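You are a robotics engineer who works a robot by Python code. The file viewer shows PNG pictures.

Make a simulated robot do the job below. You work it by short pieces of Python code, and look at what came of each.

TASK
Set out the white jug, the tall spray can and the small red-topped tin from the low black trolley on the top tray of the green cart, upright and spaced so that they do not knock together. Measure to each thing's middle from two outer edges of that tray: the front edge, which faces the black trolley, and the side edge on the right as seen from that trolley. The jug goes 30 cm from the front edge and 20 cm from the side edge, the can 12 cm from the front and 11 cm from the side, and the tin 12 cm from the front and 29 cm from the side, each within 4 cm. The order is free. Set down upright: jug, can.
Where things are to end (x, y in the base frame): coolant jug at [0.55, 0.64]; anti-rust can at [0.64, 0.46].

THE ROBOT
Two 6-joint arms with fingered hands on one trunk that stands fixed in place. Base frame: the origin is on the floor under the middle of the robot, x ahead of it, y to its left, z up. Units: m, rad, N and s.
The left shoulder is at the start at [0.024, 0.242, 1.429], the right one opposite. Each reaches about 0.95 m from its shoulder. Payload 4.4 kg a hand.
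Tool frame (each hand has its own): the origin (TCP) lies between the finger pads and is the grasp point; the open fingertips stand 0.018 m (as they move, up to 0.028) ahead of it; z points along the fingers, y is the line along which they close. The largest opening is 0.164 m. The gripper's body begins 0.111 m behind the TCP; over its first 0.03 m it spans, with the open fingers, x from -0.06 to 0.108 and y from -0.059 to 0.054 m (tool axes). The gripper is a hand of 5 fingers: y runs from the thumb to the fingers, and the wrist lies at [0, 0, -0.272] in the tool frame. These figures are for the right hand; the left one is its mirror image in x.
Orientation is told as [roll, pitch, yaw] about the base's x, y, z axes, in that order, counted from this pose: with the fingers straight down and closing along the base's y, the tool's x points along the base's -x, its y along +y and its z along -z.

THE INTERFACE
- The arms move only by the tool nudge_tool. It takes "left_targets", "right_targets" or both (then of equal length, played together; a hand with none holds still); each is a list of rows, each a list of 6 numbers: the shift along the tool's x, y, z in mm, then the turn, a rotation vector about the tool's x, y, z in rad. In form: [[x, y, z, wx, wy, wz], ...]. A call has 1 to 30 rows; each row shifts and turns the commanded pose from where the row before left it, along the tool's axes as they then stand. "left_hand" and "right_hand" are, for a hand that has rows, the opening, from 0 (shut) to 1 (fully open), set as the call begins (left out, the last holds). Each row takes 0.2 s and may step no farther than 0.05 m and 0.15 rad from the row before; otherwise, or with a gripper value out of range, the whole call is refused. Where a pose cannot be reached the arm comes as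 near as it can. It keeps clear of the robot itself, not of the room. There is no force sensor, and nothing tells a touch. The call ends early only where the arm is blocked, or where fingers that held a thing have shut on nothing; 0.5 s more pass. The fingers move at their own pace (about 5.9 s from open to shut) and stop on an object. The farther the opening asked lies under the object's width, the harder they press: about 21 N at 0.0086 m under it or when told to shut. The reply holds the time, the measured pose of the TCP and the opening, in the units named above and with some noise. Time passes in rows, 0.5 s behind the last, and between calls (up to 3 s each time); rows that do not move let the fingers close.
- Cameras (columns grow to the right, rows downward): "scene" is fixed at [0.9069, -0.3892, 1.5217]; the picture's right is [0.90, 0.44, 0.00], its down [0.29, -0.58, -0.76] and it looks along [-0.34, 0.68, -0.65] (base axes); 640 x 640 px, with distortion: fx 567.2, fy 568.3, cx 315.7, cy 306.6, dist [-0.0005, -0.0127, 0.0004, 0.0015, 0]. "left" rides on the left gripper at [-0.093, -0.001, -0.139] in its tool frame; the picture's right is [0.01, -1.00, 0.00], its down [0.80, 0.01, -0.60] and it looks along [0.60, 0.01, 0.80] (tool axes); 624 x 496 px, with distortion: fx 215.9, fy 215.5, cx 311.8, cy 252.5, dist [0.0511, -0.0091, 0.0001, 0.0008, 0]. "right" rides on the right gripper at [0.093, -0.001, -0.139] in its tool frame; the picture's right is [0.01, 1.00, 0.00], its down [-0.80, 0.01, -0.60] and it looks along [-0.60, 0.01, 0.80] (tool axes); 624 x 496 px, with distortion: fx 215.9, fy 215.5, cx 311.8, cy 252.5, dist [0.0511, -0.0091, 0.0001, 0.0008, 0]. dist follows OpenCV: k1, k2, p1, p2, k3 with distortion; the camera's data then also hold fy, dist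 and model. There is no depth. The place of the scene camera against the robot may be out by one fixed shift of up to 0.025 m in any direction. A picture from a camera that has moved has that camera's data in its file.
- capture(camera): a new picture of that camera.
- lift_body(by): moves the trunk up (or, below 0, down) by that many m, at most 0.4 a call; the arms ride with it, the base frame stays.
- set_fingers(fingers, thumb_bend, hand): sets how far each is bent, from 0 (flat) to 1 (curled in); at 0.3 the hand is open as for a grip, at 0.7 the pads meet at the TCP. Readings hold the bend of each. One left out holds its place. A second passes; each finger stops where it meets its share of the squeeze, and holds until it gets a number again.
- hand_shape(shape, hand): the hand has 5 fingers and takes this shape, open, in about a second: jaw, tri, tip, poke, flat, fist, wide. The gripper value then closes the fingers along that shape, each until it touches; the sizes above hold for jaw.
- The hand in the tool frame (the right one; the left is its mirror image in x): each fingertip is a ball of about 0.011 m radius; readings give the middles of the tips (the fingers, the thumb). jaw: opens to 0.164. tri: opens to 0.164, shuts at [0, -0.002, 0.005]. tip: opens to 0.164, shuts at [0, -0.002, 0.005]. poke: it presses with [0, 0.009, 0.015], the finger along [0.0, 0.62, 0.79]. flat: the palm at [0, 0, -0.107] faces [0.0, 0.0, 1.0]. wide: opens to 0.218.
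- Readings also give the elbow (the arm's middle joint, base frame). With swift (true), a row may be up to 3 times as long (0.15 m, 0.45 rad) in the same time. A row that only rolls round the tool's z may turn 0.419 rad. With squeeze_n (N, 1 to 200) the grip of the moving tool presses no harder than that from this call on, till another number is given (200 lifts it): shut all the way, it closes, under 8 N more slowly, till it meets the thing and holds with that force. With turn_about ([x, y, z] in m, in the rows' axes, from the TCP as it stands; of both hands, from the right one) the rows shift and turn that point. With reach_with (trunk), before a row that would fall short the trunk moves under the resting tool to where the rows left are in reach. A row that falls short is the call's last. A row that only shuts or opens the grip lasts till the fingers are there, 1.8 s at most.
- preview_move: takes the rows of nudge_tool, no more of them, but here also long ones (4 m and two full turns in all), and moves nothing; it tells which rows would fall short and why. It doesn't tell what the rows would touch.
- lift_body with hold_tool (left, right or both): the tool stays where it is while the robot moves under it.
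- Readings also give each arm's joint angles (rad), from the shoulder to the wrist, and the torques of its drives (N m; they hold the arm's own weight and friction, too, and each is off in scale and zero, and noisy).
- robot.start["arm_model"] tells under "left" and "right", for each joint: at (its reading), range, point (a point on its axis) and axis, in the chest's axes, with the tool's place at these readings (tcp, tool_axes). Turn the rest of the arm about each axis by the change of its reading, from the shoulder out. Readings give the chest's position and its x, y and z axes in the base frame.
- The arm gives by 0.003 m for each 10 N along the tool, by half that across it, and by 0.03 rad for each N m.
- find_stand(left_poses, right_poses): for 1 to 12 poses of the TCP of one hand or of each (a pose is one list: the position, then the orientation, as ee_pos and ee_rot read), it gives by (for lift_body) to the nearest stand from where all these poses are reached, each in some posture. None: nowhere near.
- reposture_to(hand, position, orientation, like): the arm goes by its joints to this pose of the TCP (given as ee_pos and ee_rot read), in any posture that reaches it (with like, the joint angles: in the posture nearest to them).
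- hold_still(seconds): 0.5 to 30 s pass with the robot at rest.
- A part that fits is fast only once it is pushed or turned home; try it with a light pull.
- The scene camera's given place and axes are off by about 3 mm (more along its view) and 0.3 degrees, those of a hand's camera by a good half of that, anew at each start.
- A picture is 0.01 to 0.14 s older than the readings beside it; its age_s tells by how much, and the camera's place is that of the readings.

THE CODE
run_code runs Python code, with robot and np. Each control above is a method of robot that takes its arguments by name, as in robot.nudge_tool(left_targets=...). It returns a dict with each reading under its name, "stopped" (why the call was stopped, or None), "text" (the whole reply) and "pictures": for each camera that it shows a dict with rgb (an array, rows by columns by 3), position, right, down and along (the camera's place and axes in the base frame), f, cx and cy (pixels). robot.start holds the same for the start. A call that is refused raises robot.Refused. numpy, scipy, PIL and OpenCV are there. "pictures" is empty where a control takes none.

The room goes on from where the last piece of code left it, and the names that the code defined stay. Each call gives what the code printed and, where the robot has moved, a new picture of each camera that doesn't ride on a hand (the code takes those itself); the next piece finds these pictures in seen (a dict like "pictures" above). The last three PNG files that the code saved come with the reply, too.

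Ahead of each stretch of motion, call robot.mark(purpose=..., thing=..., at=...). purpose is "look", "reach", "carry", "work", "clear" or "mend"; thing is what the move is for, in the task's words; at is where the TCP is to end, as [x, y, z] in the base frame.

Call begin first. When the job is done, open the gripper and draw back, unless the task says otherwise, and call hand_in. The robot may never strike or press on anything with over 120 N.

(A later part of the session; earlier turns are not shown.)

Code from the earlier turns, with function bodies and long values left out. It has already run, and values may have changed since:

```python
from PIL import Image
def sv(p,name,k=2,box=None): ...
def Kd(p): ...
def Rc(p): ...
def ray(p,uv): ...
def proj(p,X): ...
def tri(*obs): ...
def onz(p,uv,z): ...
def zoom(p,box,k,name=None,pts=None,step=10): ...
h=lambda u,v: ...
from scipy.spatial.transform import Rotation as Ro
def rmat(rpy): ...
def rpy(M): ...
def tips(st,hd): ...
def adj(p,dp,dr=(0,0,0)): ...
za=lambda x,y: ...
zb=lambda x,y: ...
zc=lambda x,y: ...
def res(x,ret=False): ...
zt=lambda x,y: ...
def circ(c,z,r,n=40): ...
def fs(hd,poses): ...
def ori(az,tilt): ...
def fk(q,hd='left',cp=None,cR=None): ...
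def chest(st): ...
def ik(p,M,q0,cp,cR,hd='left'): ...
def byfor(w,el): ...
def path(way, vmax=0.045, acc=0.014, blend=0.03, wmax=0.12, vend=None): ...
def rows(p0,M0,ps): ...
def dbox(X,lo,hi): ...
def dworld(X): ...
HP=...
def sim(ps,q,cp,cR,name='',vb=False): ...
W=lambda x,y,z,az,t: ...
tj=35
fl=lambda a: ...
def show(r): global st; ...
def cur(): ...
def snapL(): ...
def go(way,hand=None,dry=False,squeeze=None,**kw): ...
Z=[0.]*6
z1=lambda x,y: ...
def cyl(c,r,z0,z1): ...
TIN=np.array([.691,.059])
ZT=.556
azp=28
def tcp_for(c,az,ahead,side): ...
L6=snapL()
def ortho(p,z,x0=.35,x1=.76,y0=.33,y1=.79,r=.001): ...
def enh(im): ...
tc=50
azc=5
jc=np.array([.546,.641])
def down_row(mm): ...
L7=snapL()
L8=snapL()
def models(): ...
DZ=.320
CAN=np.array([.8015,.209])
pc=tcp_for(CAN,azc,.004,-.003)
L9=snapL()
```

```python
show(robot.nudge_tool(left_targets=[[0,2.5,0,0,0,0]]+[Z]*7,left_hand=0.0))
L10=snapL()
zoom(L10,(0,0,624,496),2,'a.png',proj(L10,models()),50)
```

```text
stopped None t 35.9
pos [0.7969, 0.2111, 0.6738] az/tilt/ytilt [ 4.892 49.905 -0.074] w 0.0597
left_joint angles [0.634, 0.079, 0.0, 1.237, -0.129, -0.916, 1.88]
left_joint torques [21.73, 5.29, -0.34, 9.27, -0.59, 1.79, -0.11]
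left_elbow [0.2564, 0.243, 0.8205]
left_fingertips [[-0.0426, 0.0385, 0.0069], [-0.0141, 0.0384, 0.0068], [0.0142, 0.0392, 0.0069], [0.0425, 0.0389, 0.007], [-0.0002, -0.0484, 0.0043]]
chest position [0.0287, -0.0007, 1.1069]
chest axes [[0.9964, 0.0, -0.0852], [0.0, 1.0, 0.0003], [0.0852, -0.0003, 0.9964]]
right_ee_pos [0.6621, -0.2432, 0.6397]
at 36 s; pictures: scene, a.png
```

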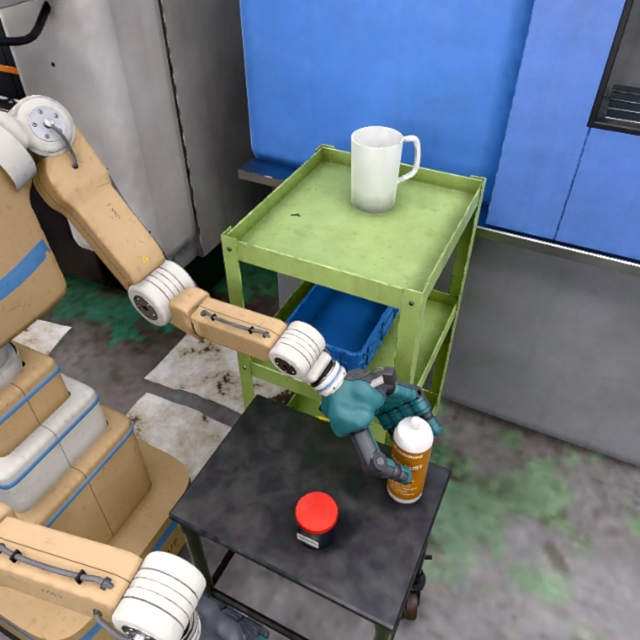

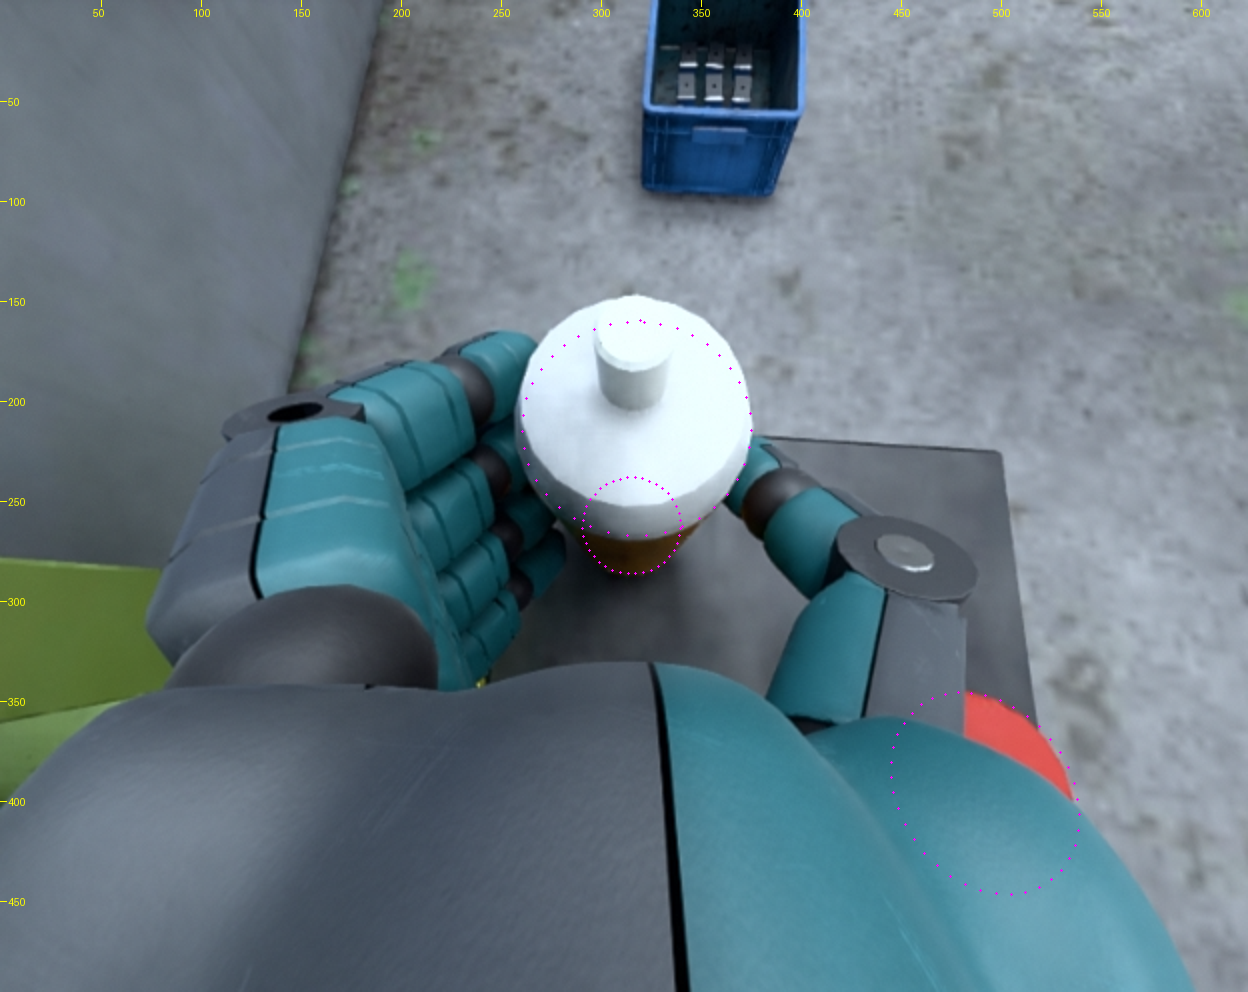

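```python
zg_can=.674;azq=18
pq=tcp_for([.639,.459],azq,.004,-.003)
robot.mark(purpose='carry',thing='tall spray can',at=[*fl(pq),zg_can+DZ])
show(robot.lift_body(by=.20))
L11=snapL()
zoom(L11,(0,0,624,496),2,'a.png',None,50)
wayc=[W(.745,.21,1.105,azc,tc),W(*pq,1.085,azq,tc),W(*pq,zg_can+DZ+.004,azq,tc)]
go(wayc,dry=True,vend=.006)
for p,M in path([cur()]+wayc,vend=.006):
    X=p+HP@M.T
    print(p,round(dworld(circ(p,p[2]-.118,.036)),3),round(np.hypot(np.maximum(np.linalg.norm(X[:,:2]-jc,axis=1)-.052,0),np.maximum(X[:,2]-1.032,0)).min(),3))
```

```text
stopped None t 38.9
pos [0.7971, 0.2121, 0.8728] az/tilt/ytilt [ 4.825 50.421 -0.219] w 0.0139
left_joint angles [0.616, 0.066, 0.0, 1.14, -0.131, -0.86, 1.885]
left_joint torques [21.7, 4.77, -0.87, 9.85, -0.52, 1.77, -0.11]
left_elbow [0.2565, 0.2396, 1.0329]
left_fingertips [[-0.0431, 0.0118, 0.0056], [-0.013, 0.0118, 0.0062], [0.0144, 0.012, 0.0059], [0.0434, 0.0119, 0.0068], [0.0006, -0.0252, 0.0035]]
chest position [0.0125, -0.0004, 1.3073]
chest axes [[0.9999, 0.0, -0.0168], [0.0, 1.0, 0.0002], [0.0168, -0.0002, 0.9999]]
right_ee_pos [0.6617, -0.2424, 0.8383]
sim 18 err 0.0 qmin [ 0.25   0.077  1.123 -0.117 -1.567  1.835] qmax [ 0.705  0.787  1.925  0.406 -0.863  2.168] dq 0.13 clr [0.096 0.101 0.122 0.024]
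PREVIEW every row is in reach
left fingertips at the last pose, as now bent (base frame): [[0.663, 0.478, 1.029], [0.646, 0.472, 1.007], [0.628, 0.467, 0.986], [0.611, 0.461, 0.963], [0.644, 0.441, 0.998]]
[0.795 0.212 0.882] 0.098 0.321
[0.79  0.212 0.904] 0.096 0.319
[0.782 0.211 0.94 ] 0.095 0.316
[0.773 0.211 0.982] 0.093 0.312
[0.763 0.211 1.024] 0.092 0.309
[0.753 0.212 1.066] 0.095 0.305
[0.737 0.231 1.098] 0.093 0.285
[0.719 0.27  1.1  ] 0.07 0.245
[0.701 0.309 1.097] 0.059 0.205
[0.684 0.349 1.094] 0.056 0.164
[0.666 0.388 1.091] 0.053 0.121
[0.651 0.423 1.087] 0.062 0.082
[0.639 0.45  1.073] 0.074 0.053
[0.635 0.459 1.049] 0.051 0.044
[0.634 0.46  1.027] 0.029 0.042
[0.634 0.461 1.012] 0.014 0.042
[0.634 0.461 1.002] 0.004 0.042
[0.634 0.461 0.998] 0.0 0.042
at 39 s; pictures: scene, a.png
```

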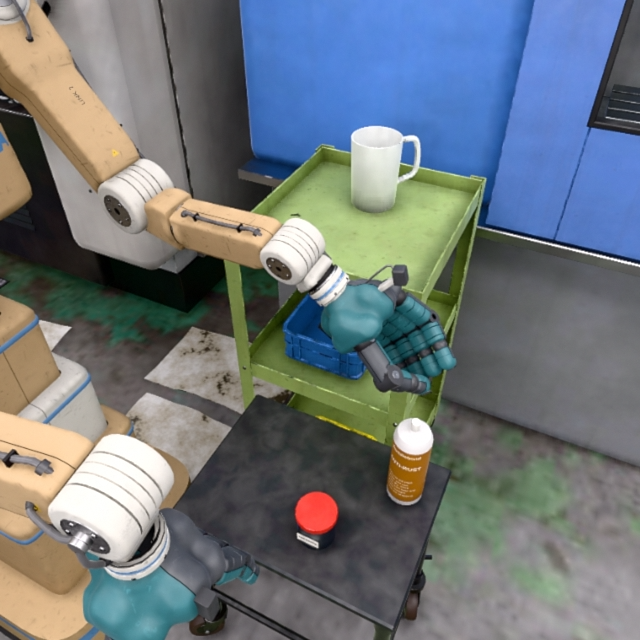

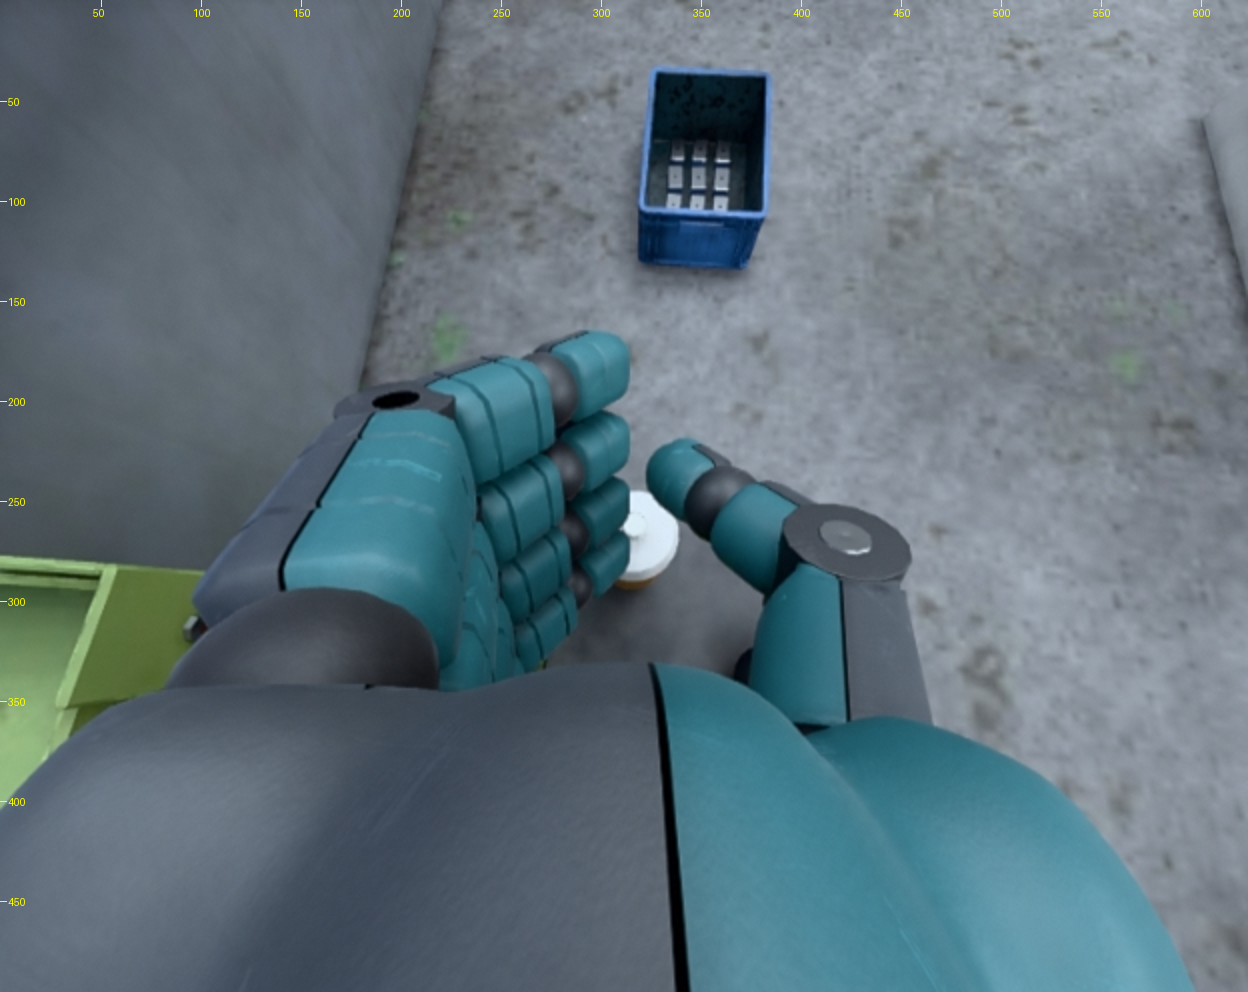

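```python
print('nozzle now',onz(L11,h(633,524),.763),' before',onz(L10,h(632,333),.763),onz(L9,h(622,335),.763))
robot.mark(purpose='mend',thing='tall spray can',at=[.80,.212,.67])
show(robot.nudge_tool(left_targets=[Z,Z],left_hand=.64))
assert st['left_grip_width']>.098
L12=snapL();n=onz(L12,h(633,524),.763);assert np.linalg.norm(n[:2]-CAN)<.008
show(robot.lift_body(by=-.20))
L13=snapL()
zoom(L13,(0,0,624,496),2,'a.png',proj(L13,models()),50)
```

```text
nozzle now [0.802 0.206 0.763]  before [0.799 0.21  0.763] [0.8   0.21  0.763]
stopped None t 41.2
pos [0.7969, 0.2126, 0.8742] az/tilt/ytilt [ 4.825 50.421 -0.219] w 0.1029
left_joint angles [0.616, 0.066, 0.0, 1.14, -0.131, -0.86, 1.885]
left_joint torques [22.52, 5.21, -0.68, 9.85, -0.64, 1.81, -0.13]
left_elbow [0.2558, 0.2403, 1.0339]
left_fingertips [[-0.0423, 0.0632, 0.006], [-0.0135, 0.0632, 0.0054], [0.0141, 0.0621, 0.006], [0.0434, 0.063, 0.0058], [0.0, -0.0662, 0.0036]]
chest position [0.0122, -0.0004, 1.3075]
chest axes [[0.9999, 0.0, -0.0166], [0.0, 1.0, 0.0002], [0.0166, -0.0002, 0.9999]]
right_ee_pos [0.661, -0.2429, 0.8391]
stopped None t 44.3
pos [0.7964, 0.2123, 0.674] az/tilt/ytilt [ 4.841 50.192 -0.183] w 0.1037
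left_joint angles [0.63, 0.079, 0.0, 1.239, -0.129, -0.909, 1.883]
left_joint torques [21.68, 5.51, -0.12, 9.5, -0.69, 1.96, -0.09]
left_elbow [0.2593, 0.2447, 0.8217]
left_fingertips [[-0.0423, 0.0632, 0.006], [-0.0135, 0.0632, 0.0054], [0.0141, 0.0621, 0.006], [0.0434, 0.063, 0.0058], [0.0, -0.0662, 0.0036]]
chest position [0.0292, -0.0005, 1.1074]
chest axes [[0.9964, 0.0, -0.0846], [0.0, 1.0, 0.0002], [0.0846, -0.0002, 0.9964]]
right_ee_pos [0.6608, -0.2433, 0.6405]
at 44 s; pictures: scene, a.png
```

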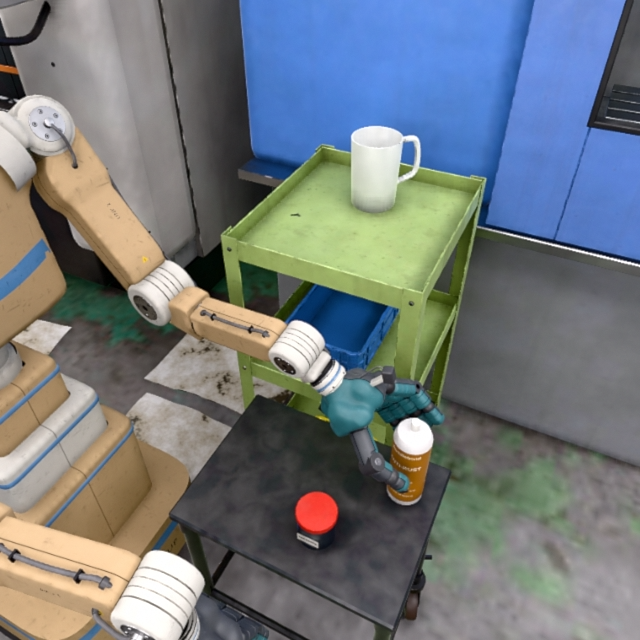

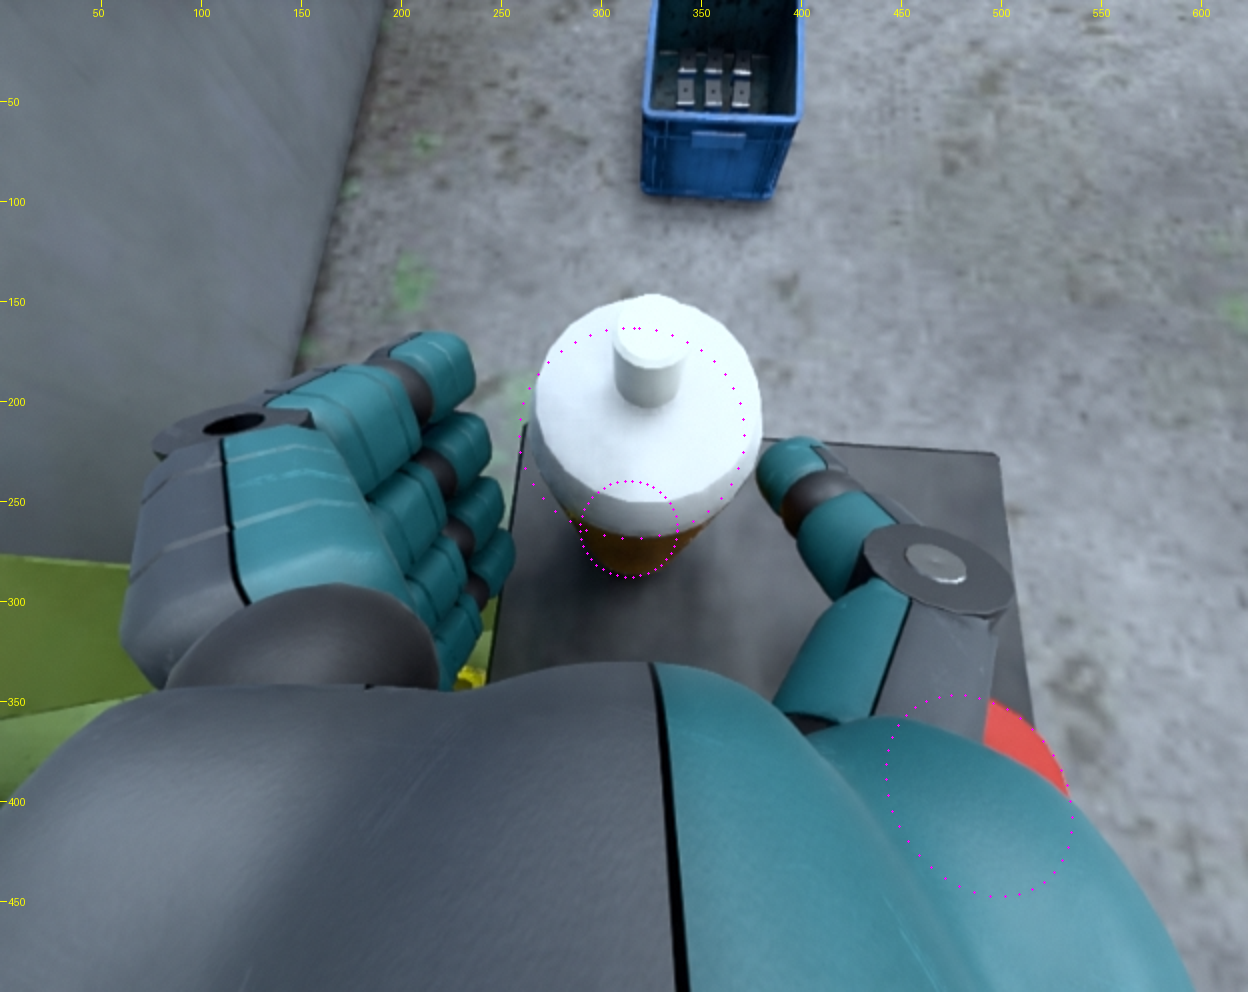

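```python
print(onz(L13,h(651,331),.763),(onz(L13,h(531,430),.724)+onz(L13,h(762,425),.724))/2)
CAN=np.array([.802,.2048]);pc=tcp_for(CAN,azc,.001,-.004);print(pc)
p0,M0=cur();pt,Mt=W(*pc,.668,azc,tc)
rw=rows(p0,M0,[((p0+pt)/2,Mt),(pt,Mt)])
show(robot.nudge_tool(left_targets=rw+[Z]*14,left_hand=0.0))
L14=snapL()
zoom(L14,(0,0,624,496),2,'a.png',proj(L14,models()),50)
```

```text
[0.801 0.206 0.763] [0.799 0.205 0.724]
[0.801 0.209]
stopped None t 48.5
pos [0.8016, 0.2089, 0.6663] az/tilt/ytilt [ 5.296 49.678  0.408] w 0.0574
left_joint angles [0.649, 0.07, 0.0, 1.19, -0.152, -0.888, 1.892]
left_joint torques [23.62, 4.36, -0.84, 10.36, -0.57, 2.19, 0.05]
left_elbow [0.2631, 0.2402, 0.8266]
left_fingertips [[-0.0428, 0.0324, 0.0058], [-0.0142, 0.0332, 0.0057], [0.0136, 0.033, 0.006], [0.0434, 0.0332, 0.0064], [0.0004, -0.0506, 0.0037]]
chest position [0.0297, -0.0005, 1.1072]
chest axes [[0.9964, 0.0, -0.0852], [0.0, 1.0, 0.0002], [0.0852, -0.0002, 0.9964]]
right_ee_pos [0.6606, -0.2433, 0.6397]
at 49 s; pictures: scene, a.png
```

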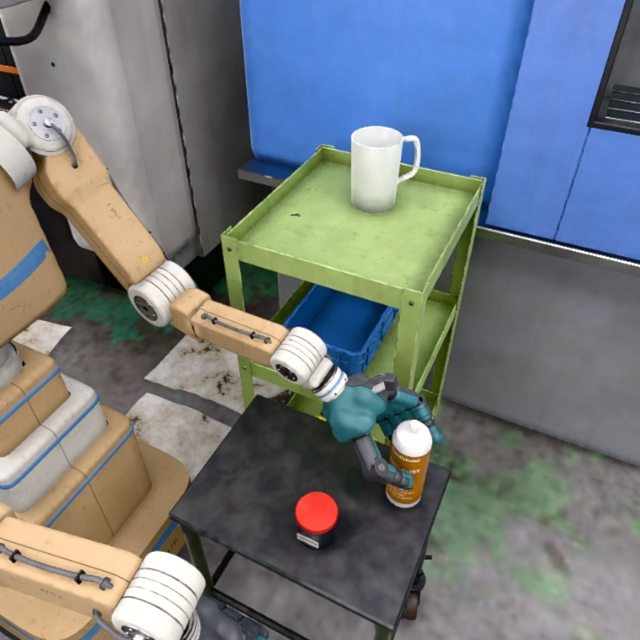

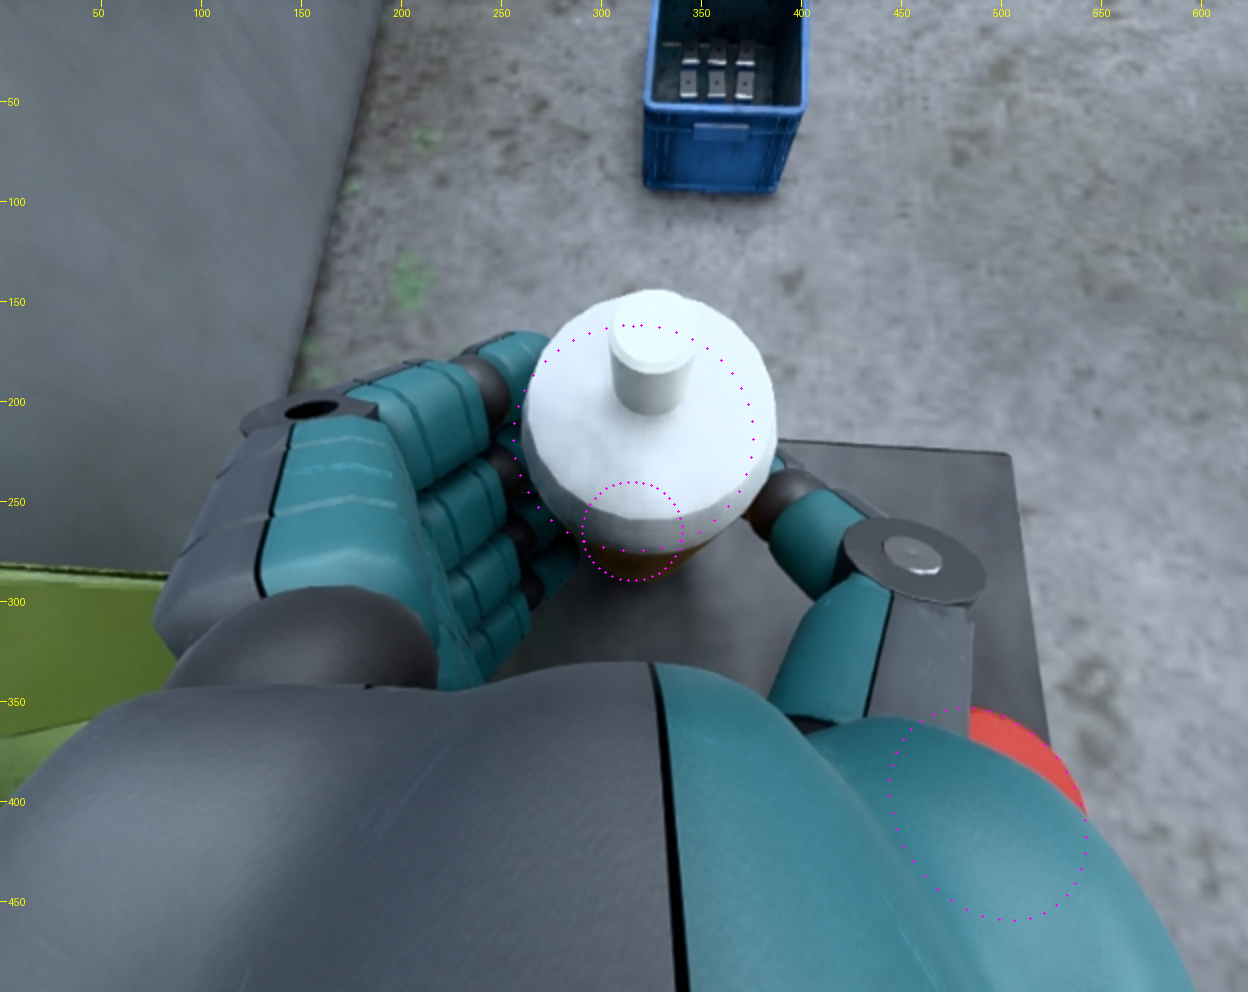

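```python
zg_can=.6665
pq=tcp_for([.639,.459],azq,.001,-.009)
robot.mark(purpose='carry',thing='tall spray can',at=[*fl(pq),zg_can+DZ])
p0,M0=cur();Mcan=M0.copy()
go([(p0+[-.003,0,.035],M0)],acc=.006)
L15=snapL()
zoom(L15,(0,0,624,496),2,'a.png',None,50)
```

```text
sim 5 err 0.0 qmin [ 0.667  0.083  1.153 -0.132 -0.971  1.874] qmax [ 0.669  0.09   1.248 -0.115 -0.876  1.892] dq 0.04 clr [0.059 0.048 0.073 0.029]
PREVIEW every row is in reach
left fingertips at the last pose, as now bent (base frame): [[0.828, 0.244, 0.732], [0.809, 0.242, 0.709], [0.791, 0.241, 0.688], [0.773, 0.239, 0.666], [0.805, 0.158, 0.7]]
stopped None t 49.8
pos [0.7967, 0.2076, 0.7032] az/tilt/ytilt [ 5.108 49.963  0.258] w 0.0573
left_joint angles [0.649, 0.077, 0.0, 1.304, -0.129, -0.997, 1.871]
left_joint torques [24.57, 5.83, -0.53, 10.93, -0.85, 2.63, -0.04]
left_elbow [0.2618, 0.2462, 0.8238]
left_fingertips [[-0.0428, 0.0324, 0.0058], [-0.0142, 0.0332, 0.0057], [0.0136, 0.033, 0.006], [0.0434, 0.0332, 0.0064], [0.0004, -0.0506, 0.0037]]
chest position [0.0304, 0.0004, 1.1076]
chest axes [[0.9963, 0.0, -0.0855], [0.0, 1.0, 0.0002], [0.0855, -0.0002, 0.9963]]
right_ee_pos [0.6606, -0.2433, 0.6397]
at 50 s; pictures: scene, a.png
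```

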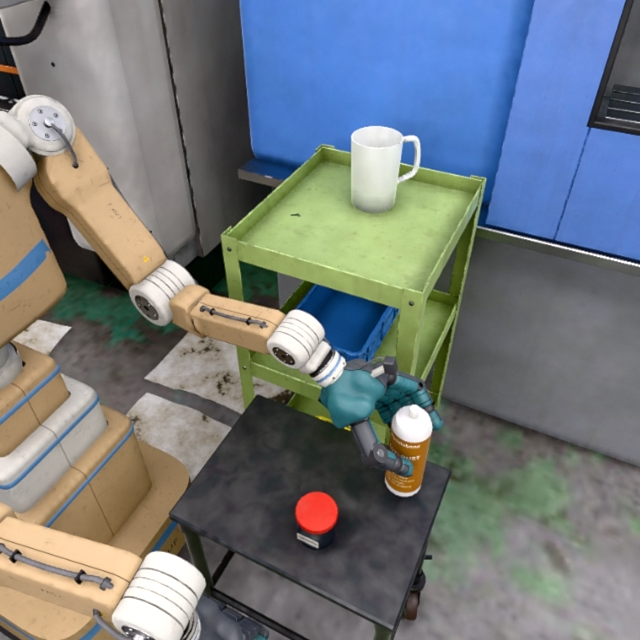

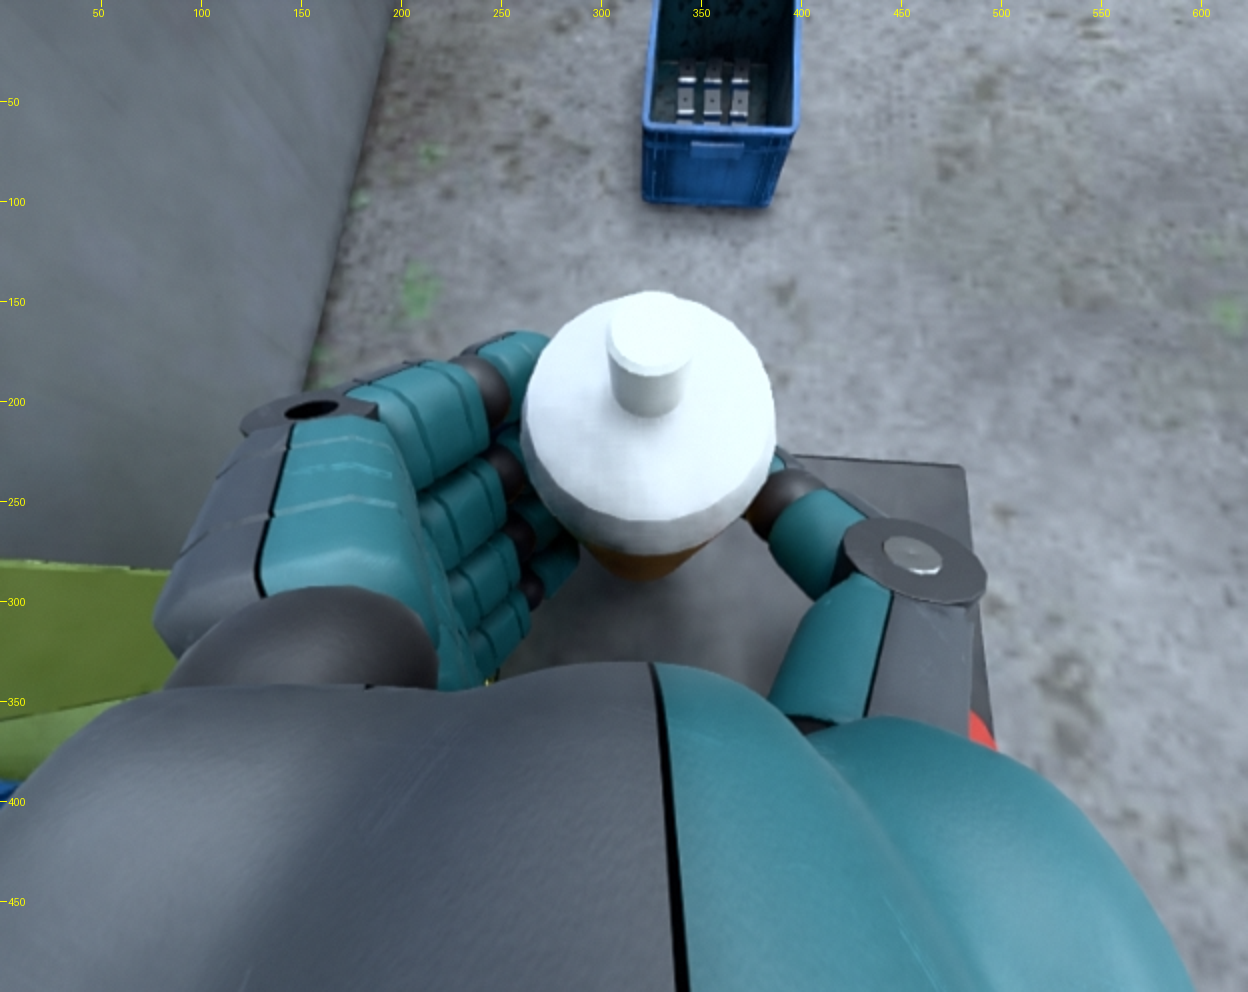

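```python
show(robot.lift_body(by=.20))
L16=snapL()
def same(a,b,box):
    A=a['rgb'][box[1]:box[3],box[0]:box[2]].mean(2);B=b['rgb'][box[1]:box[3],box[0]:box[2]].mean(2);return np.corrcoef(A.ravel(),B.ravel())[0,1]
c=same(L15,L16,(262,145,390,290));print('same',c)
zoom(L16,(0,0,624,496),1,'b.png',None,50)
assert c>.93 and st['left_grip_width']>.054
wayc=[W(.745,.21,1.095,azc,tc),W(*pq,1.075,azq,tc),W(*pq,zg_can+DZ+.006,azq,tc)]
go(wayc,vend=.006,acc=.011)
L17=snapL()
zoom(L17,(0,0,624,496),2,'a.png',None,50)
```

```text
stopped None t 53.0
pos [0.7988, 0.208, 0.9016] az/tilt/ytilt [ 5.431 49.735  0.333] w 0.0573
left_joint angles [0.635, 0.066, 0.0, 1.203, -0.131, -0.951, 1.873]
left_joint torques [25.28, 5.99, -0.12, 11.5, -0.72, 2.61, -0.14]
left_elbow [0.2611, 0.2405, 1.0378]
left_fingertips [[-0.0428, 0.0324, 0.0058], [-0.0142, 0.0332, 0.0057], [0.0136, 0.033, 0.006], [0.0434, 0.0332, 0.0064], [0.0004, -0.0506, 0.0037]]
chest position [0.0127, -0.0004, 1.3059]
chest axes [[0.9998, 0.0, -0.0175], [0.0, 1.0, 0.0001], [0.0175, -0.0001, 0.9998]]
right_ee_pos [0.6625, -0.2426, 0.838]
same 0.9937885436431246
sim 18 err 0.0 qmin [ 0.245  0.078  1.177 -0.117 -1.545  1.835] qmax [ 0.696  0.79   1.911  0.408 -0.954  2.163] dq 0.12 clr [0.094 0.099 0.147 0.027]
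PREVIEW every row is in reach
left fingertips at the last pose, as now bent (base frame): [[0.655, 0.51, 1.02], [0.638, 0.504, 0.998], [0.621, 0.498, 0.977], [0.603, 0.492, 0.954], [0.652, 0.421, 0.99]]
stopped None t 57.8
pos [0.6355, 0.4686, 0.9925] az/tilt/ytilt [17.456 50.137 -0.404] w 0.0573
left_joint angles [0.23, 0.717, 0.0, 1.874, 0.323, -1.25, 2.145]
left_joint torques [17.48, 15.35, -0.37, 8.03, -1.47, 2.33, -0.09]
left_elbow [0.1253, 0.4692, 1.0579]
left_fingertips [[-0.0428, 0.0324, 0.0058], [-0.0142, 0.0332, 0.0057], [0.0136, 0.033, 0.006], [0.0434, 0.0332, 0.0064], [0.0004, -0.0506, 0.0037]]
chest position [0.0122, 0.0025, 1.3065]
chest axes [[0.9999, 0.0, -0.0159], [0.0, 1.0, -0.0019], [0.0159, 0.0019, 0.9999]]
right_ee_pos [0.6616, -0.2409, 0.8398]
at 58 s; pictures: scene, b.png, a.png
```

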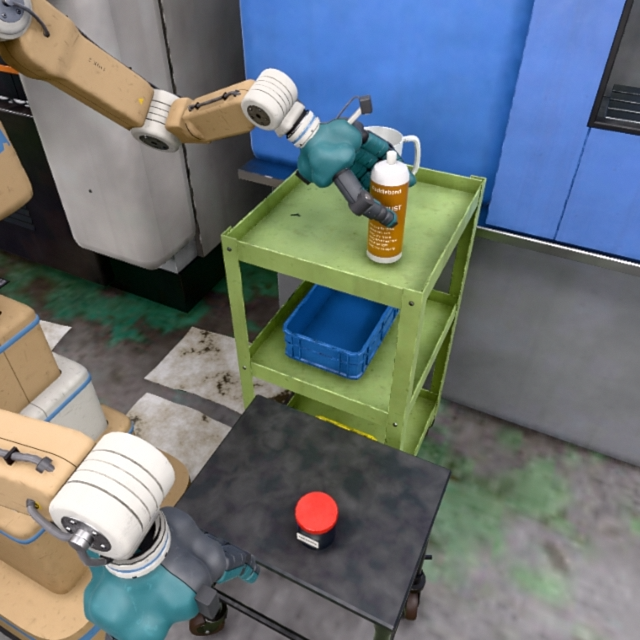

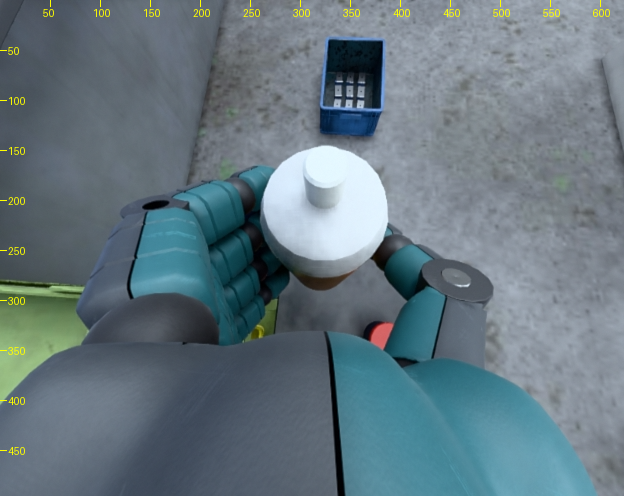

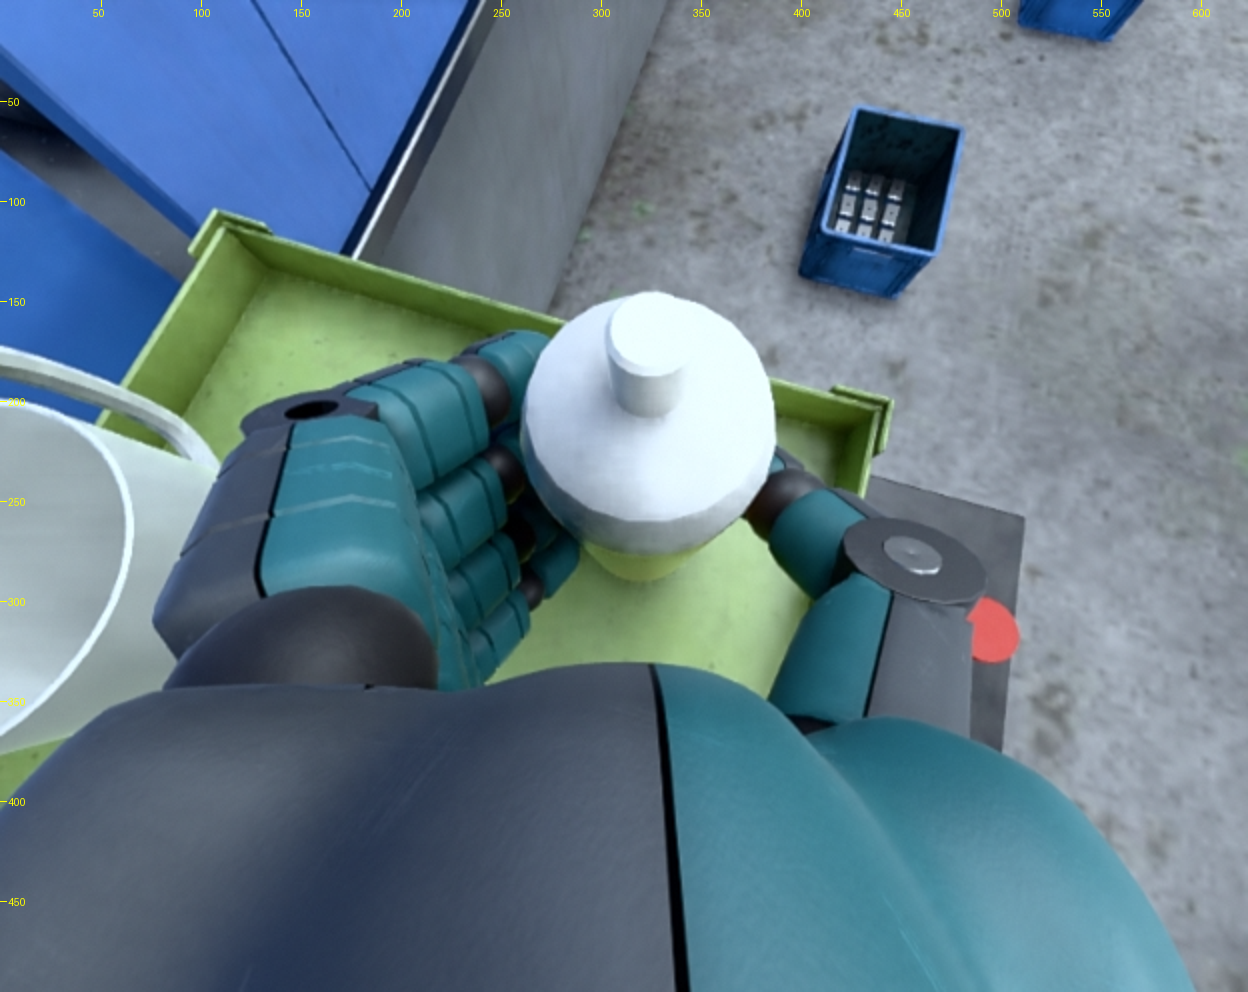

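```python
p0,M0=cur();Mt=Ro.from_euler('z',17.5-5.3,degrees=True).as_matrix()@Mcan
rw=rows(p0,M0,[(p0+[0,0,-.004],Mt),(p0+[0,0,-.0068],Mt)])
show(robot.nudge_tool(left_targets=rw))
tt=27;azt=-35
ptin=tcp_for(TIN,azt,.001,-.006);print(ptin)
cc=np.array([.639,.460])
def dcyl(X,c,r,top): return np.hypot(np.maximum(np.linalg.norm(X[:,:2]-c,axis=1)-r,0),np.maximum(X[:,2]-top,0)).min()
wayt=[W(.515,.43,1.06,azq,tc),W(.53,.26,1.05,0,42),W(.68,.08,.95,azt,tt),W(*ptin,.88,azt,tt)]
ps=path([cur()]+wayt,acc=.011)
for p,M in ps:
    X=p+np.r_[HP,[[x,.058,.015] for x in(-.055,0,.055)],[[0,-.06,.012]]]@M.T
    print(p,round(dcyl(X,cc,.033,1.085),3),round(dcyl(X,jc,.052,1.03),3),round(dworld(X),3))
q=sim(ps,np.array(st['left_joint angles']),*chest(st),'out')
cpl=np.array([.029,0,1.107]);cRl=np.array([[0.9964, 0.0, -0.0852], [0.0, 1.0, 0.0002], [0.0852, -0.0002, 0.9964]]).T
q=sim(path([W(*ptin,.68,azt,tt),W(*ptin,.606,azt,tt)]),q,cpl,cRl,'in',True)
print(robot.preview_move(left_targets=rows(*cur(),ps))['text'])
```

```text
stopped None t 58.5
pos [0.6339, 0.4681, 0.9864] az/tilt/ytilt [17.775 49.854  0.628] w 0.0573
left_joint angles [0.225, 0.7, 0.0, 1.868, 0.307, -1.246, 2.117]
left_joint torques [16.92, 14.66, -0.4, 7.3, -1.18, 2.07, -0.07]
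left_elbow [0.1298, 0.4646, 1.0517]
left_fingertips [[-0.0428, 0.0324, 0.0058], [-0.0142, 0.0332, 0.0057], [0.0136, 0.033, 0.006], [0.0434, 0.0332, 0.0064], [0.0004, -0.0506, 0.0037]]
chest position [0.012, 0.0024, 1.3065]
chest axes [[0.9999, 0.0, -0.0158], [0.0, 1.0, -0.0019], [0.0158, 0.0019, 0.9999]]
right_ee_pos [0.6615, -0.241, 0.8398]
[0.694 0.064]
[0.628 0.466 0.99 ] 0.018 0.034 0.059
[0.613 0.461 0.999] 0.02 0.035 0.068
[0.59  0.454 1.014] 0.032 0.035 0.082
[0.558 0.443 1.034] 0.042 0.044 0.102
[0.526 0.422 1.053] 0.057 0.072 0.121
[0.52  0.38  1.057] 0.053 0.111 0.12
[0.523 0.337 1.055] 0.052 0.149 0.095
[0.528 0.295 1.051] 0.057 0.19 0.083
[0.54  0.254 1.043] 0.08 0.23 0.08
[0.563 0.221 1.028] 0.11 0.257 0.066
[0.588 0.19  1.011] 0.137 0.281 0.063
[0.614 0.16  0.994] 0.154 0.31 0.075
[0.639 0.129 0.977] 0.175 0.344 0.098
[0.664 0.099 0.958] 0.204 0.377 0.123
[0.681 0.079 0.93 ] 0.227 0.395 0.136
[0.689 0.07  0.904] 0.236 0.403 0.143
[0.692 0.066 0.887] 0.24 0.408 0.147
[0.694 0.064 0.88 ] 0.241 0.41 0.149
out 18 err 0.0 qmin [ 0.074 -0.013  1.202  0.209 -1.846  1.197] qmax [ 0.717  0.925  2.359  0.427 -1.247  2.39 ] dq 0.19 clr [0.111 0.115 0.177 0.061]
[0.694 0.064 0.673] [ 0.726 -0.005  0.     1.287  0.23  -1.457  1.203] [0.085 0.085 0.128 0.081] 0.0
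[0.694 0.064 0.656] [ 0.715 -0.009  0.     1.253  0.227 -1.414  1.191] [0.087 0.087 0.128 0.065] 0.0
[0.694 0.064 0.63 ] [ 0.702 -0.014  0.     1.192  0.224 -1.343  1.172] [0.09  0.088 0.128 0.038] 0.0
[0.694 0.064 0.613] [ 0.697 -0.016  0.     1.149  0.225 -1.297  1.161] [0.091 0.089 0.128 0.021] 0.0
[0.694 0.064 0.606] [ 0.696 -0.017  0.     1.13   0.225 -1.277  1.156] [0.091 0.089 0.128 0.014] 0.0
in 5 err 0.0 qmin [ 0.696 -0.017  1.13   0.224 -1.457  1.156] qmax [ 0.726 -0.005  1.287  0.23  -1.277  1.203] dq 0.07 clr [0.085 0.085 0.128 0.014]
every row is in reach
left fingertips at the last pose, as now bent (base frame): [[0.747, 0.068, 0.893], [0.726, 0.083, 0.88], [0.705, 0.097, 0.867], [0.684, 0.112, 0.854], [0.667, 0.023, 0.876]]
at 58 s; pictures: scene
```

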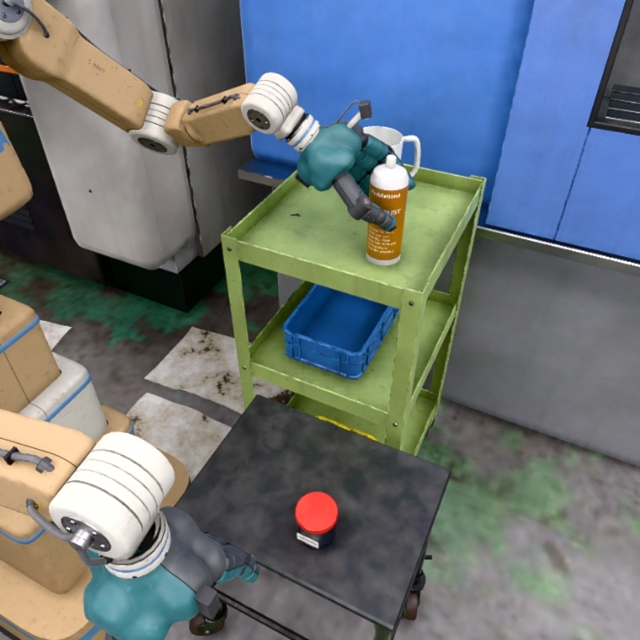

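```python
robot.mark(purpose='clear',thing='tall spray can',at=[.515,.43,1.06])
show(robot.nudge_tool(left_targets=[Z],left_hand=.70))
L18=snapL();zoom(L18,(0,0,624,496),1,'a.png',None,50)
```

```text
stopped None t 60.2
pos [0.6336, 0.4686, 0.9856] az/tilt/ytilt [17.609 49.795  0.518] w 0.1175
left_joint angles [0.225, 0.7, 0.0, 1.862, 0.307, -1.243, 2.119]
left_joint torques [15.37, 15.05, -0.28, 6.66, -1.08, 1.58, -0.14]
left_elbow [0.1293, 0.4674, 1.0523]
left_fingertips [[-0.0434, 0.0683, 0.0066], [-0.0137, 0.0674, 0.0075], [0.0141, 0.0678, 0.0064], [0.0423, 0.0685, 0.0068], [-0.0007, -0.0737, 0.0038]]
chest position [0.0117, 0.0021, 1.3065]
chest axes [[0.9999, 0.0, -0.0155], [0.0, 1.0, -0.0016], [0.0155, 0.0016, 0.9999]]
right_ee_pos [0.6618, -0.241, 0.8398]
at 60 s; pictures: scene, a.png
```

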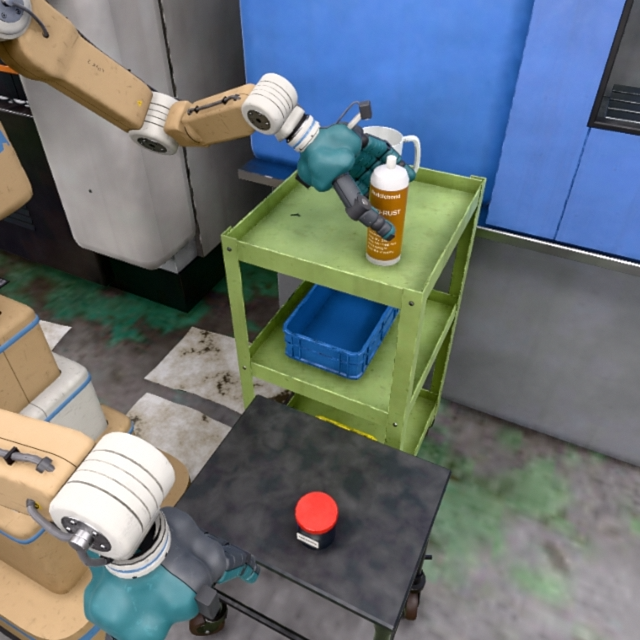

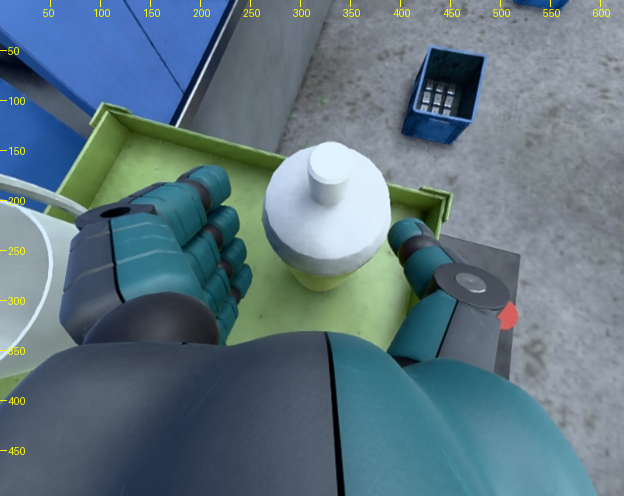

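```python
robot.mark(purpose='reach',thing='small red-topped tin',at=[*fl(ptin),.606])
wayt[0]=W(.515,.427,1.06,azq,tc)
go(wayt,acc=.011)
assert st['stopped'] is None and np.linalg.norm(cur()[0]-wayt[-1][0])<.01
show(robot.lift_body(by=-.20))
L19=snapL()
def models(): return np.r_[circ(TIN,.629,.0355),circ(TIN,ZT,.033)]
zoom(L19,(0,0,624,496),2,'a.png',proj(L19,models()),50)
```

```text
sim 18 err 0.0 qmin [ 0.078 -0.012  1.2    0.211 -1.845  1.197] qmax [ 0.717  0.91   2.359  0.418 -1.243  2.382] dq 0.19 clr [0.111 0.115 0.176 0.061]
PREVIEW every row is in reach
left fingertips at the last pose, as now bent (base frame): [[0.768, 0.096, 0.892], [0.747, 0.111, 0.879], [0.726, 0.125, 0.866], [0.705, 0.14, 0.853], [0.654, 0.003, 0.876]]
stopped None t 65.0
pos [0.6934, 0.0613, 0.88] az/tilt/ytilt [-34.95  26.7    0.  ] w 0.117
left_joint angles [0.705, -0.024, 0.0, 1.241, 0.22, -1.457, 1.204]
left_joint torques [21.99, 3.05, -0.53, 8.96, 0.31, 1.02, -0.16]
left_elbow [0.2748, 0.2012, 1.0517]
left_fingertips [[-0.0434, 0.0683, 0.0066], [-0.0137, 0.0674, 0.0075], [0.0141, 0.0678, 0.0064], [0.0423, 0.0685, 0.0068], [0.0, -0.0724, 0.0026]]
chest position [0.0131, -0.0008, 1.3076]
chest axes [[0.9999, 0.0, -0.0166], [0.0, 1.0, 0.0008], [0.0166, -0.0008, 0.9999]]
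right_ee_pos [0.6615, -0.2427, 0.8393]
stopped None t 68.1
pos [0.6943, 0.0639, 0.6807] az/tilt/ytilt [-34.823  26.814   0.051] w 0.117
left_joint angles [0.721, -0.017, 0.0, 1.333, 0.213, -1.496, 1.213]
left_joint torques [21.79, 2.73, -0.38, 8.39, 0.36, 1.19, -0.12]
left_elbow [0.2807, 0.2038, 0.8377]
left_fingertips [[-0.0434, 0.0683, 0.0066], [-0.0137, 0.0674, 0.0075], [0.0141, 0.0678, 0.0064], [0.0423, 0.0685, 0.0068], [0.0, -0.0724, 0.0026]]
chest position [0.0289, -0.0009, 1.1081]
chest axes [[0.9964, 0.0001, -0.0844], [0.0, 1.0, 0.0007], [0.0844, -0.0007, 0.9964]]
right_ee_pos [0.6618, -0.2435, 0.6391]
at 68 s; pictures: scene, a.png
```

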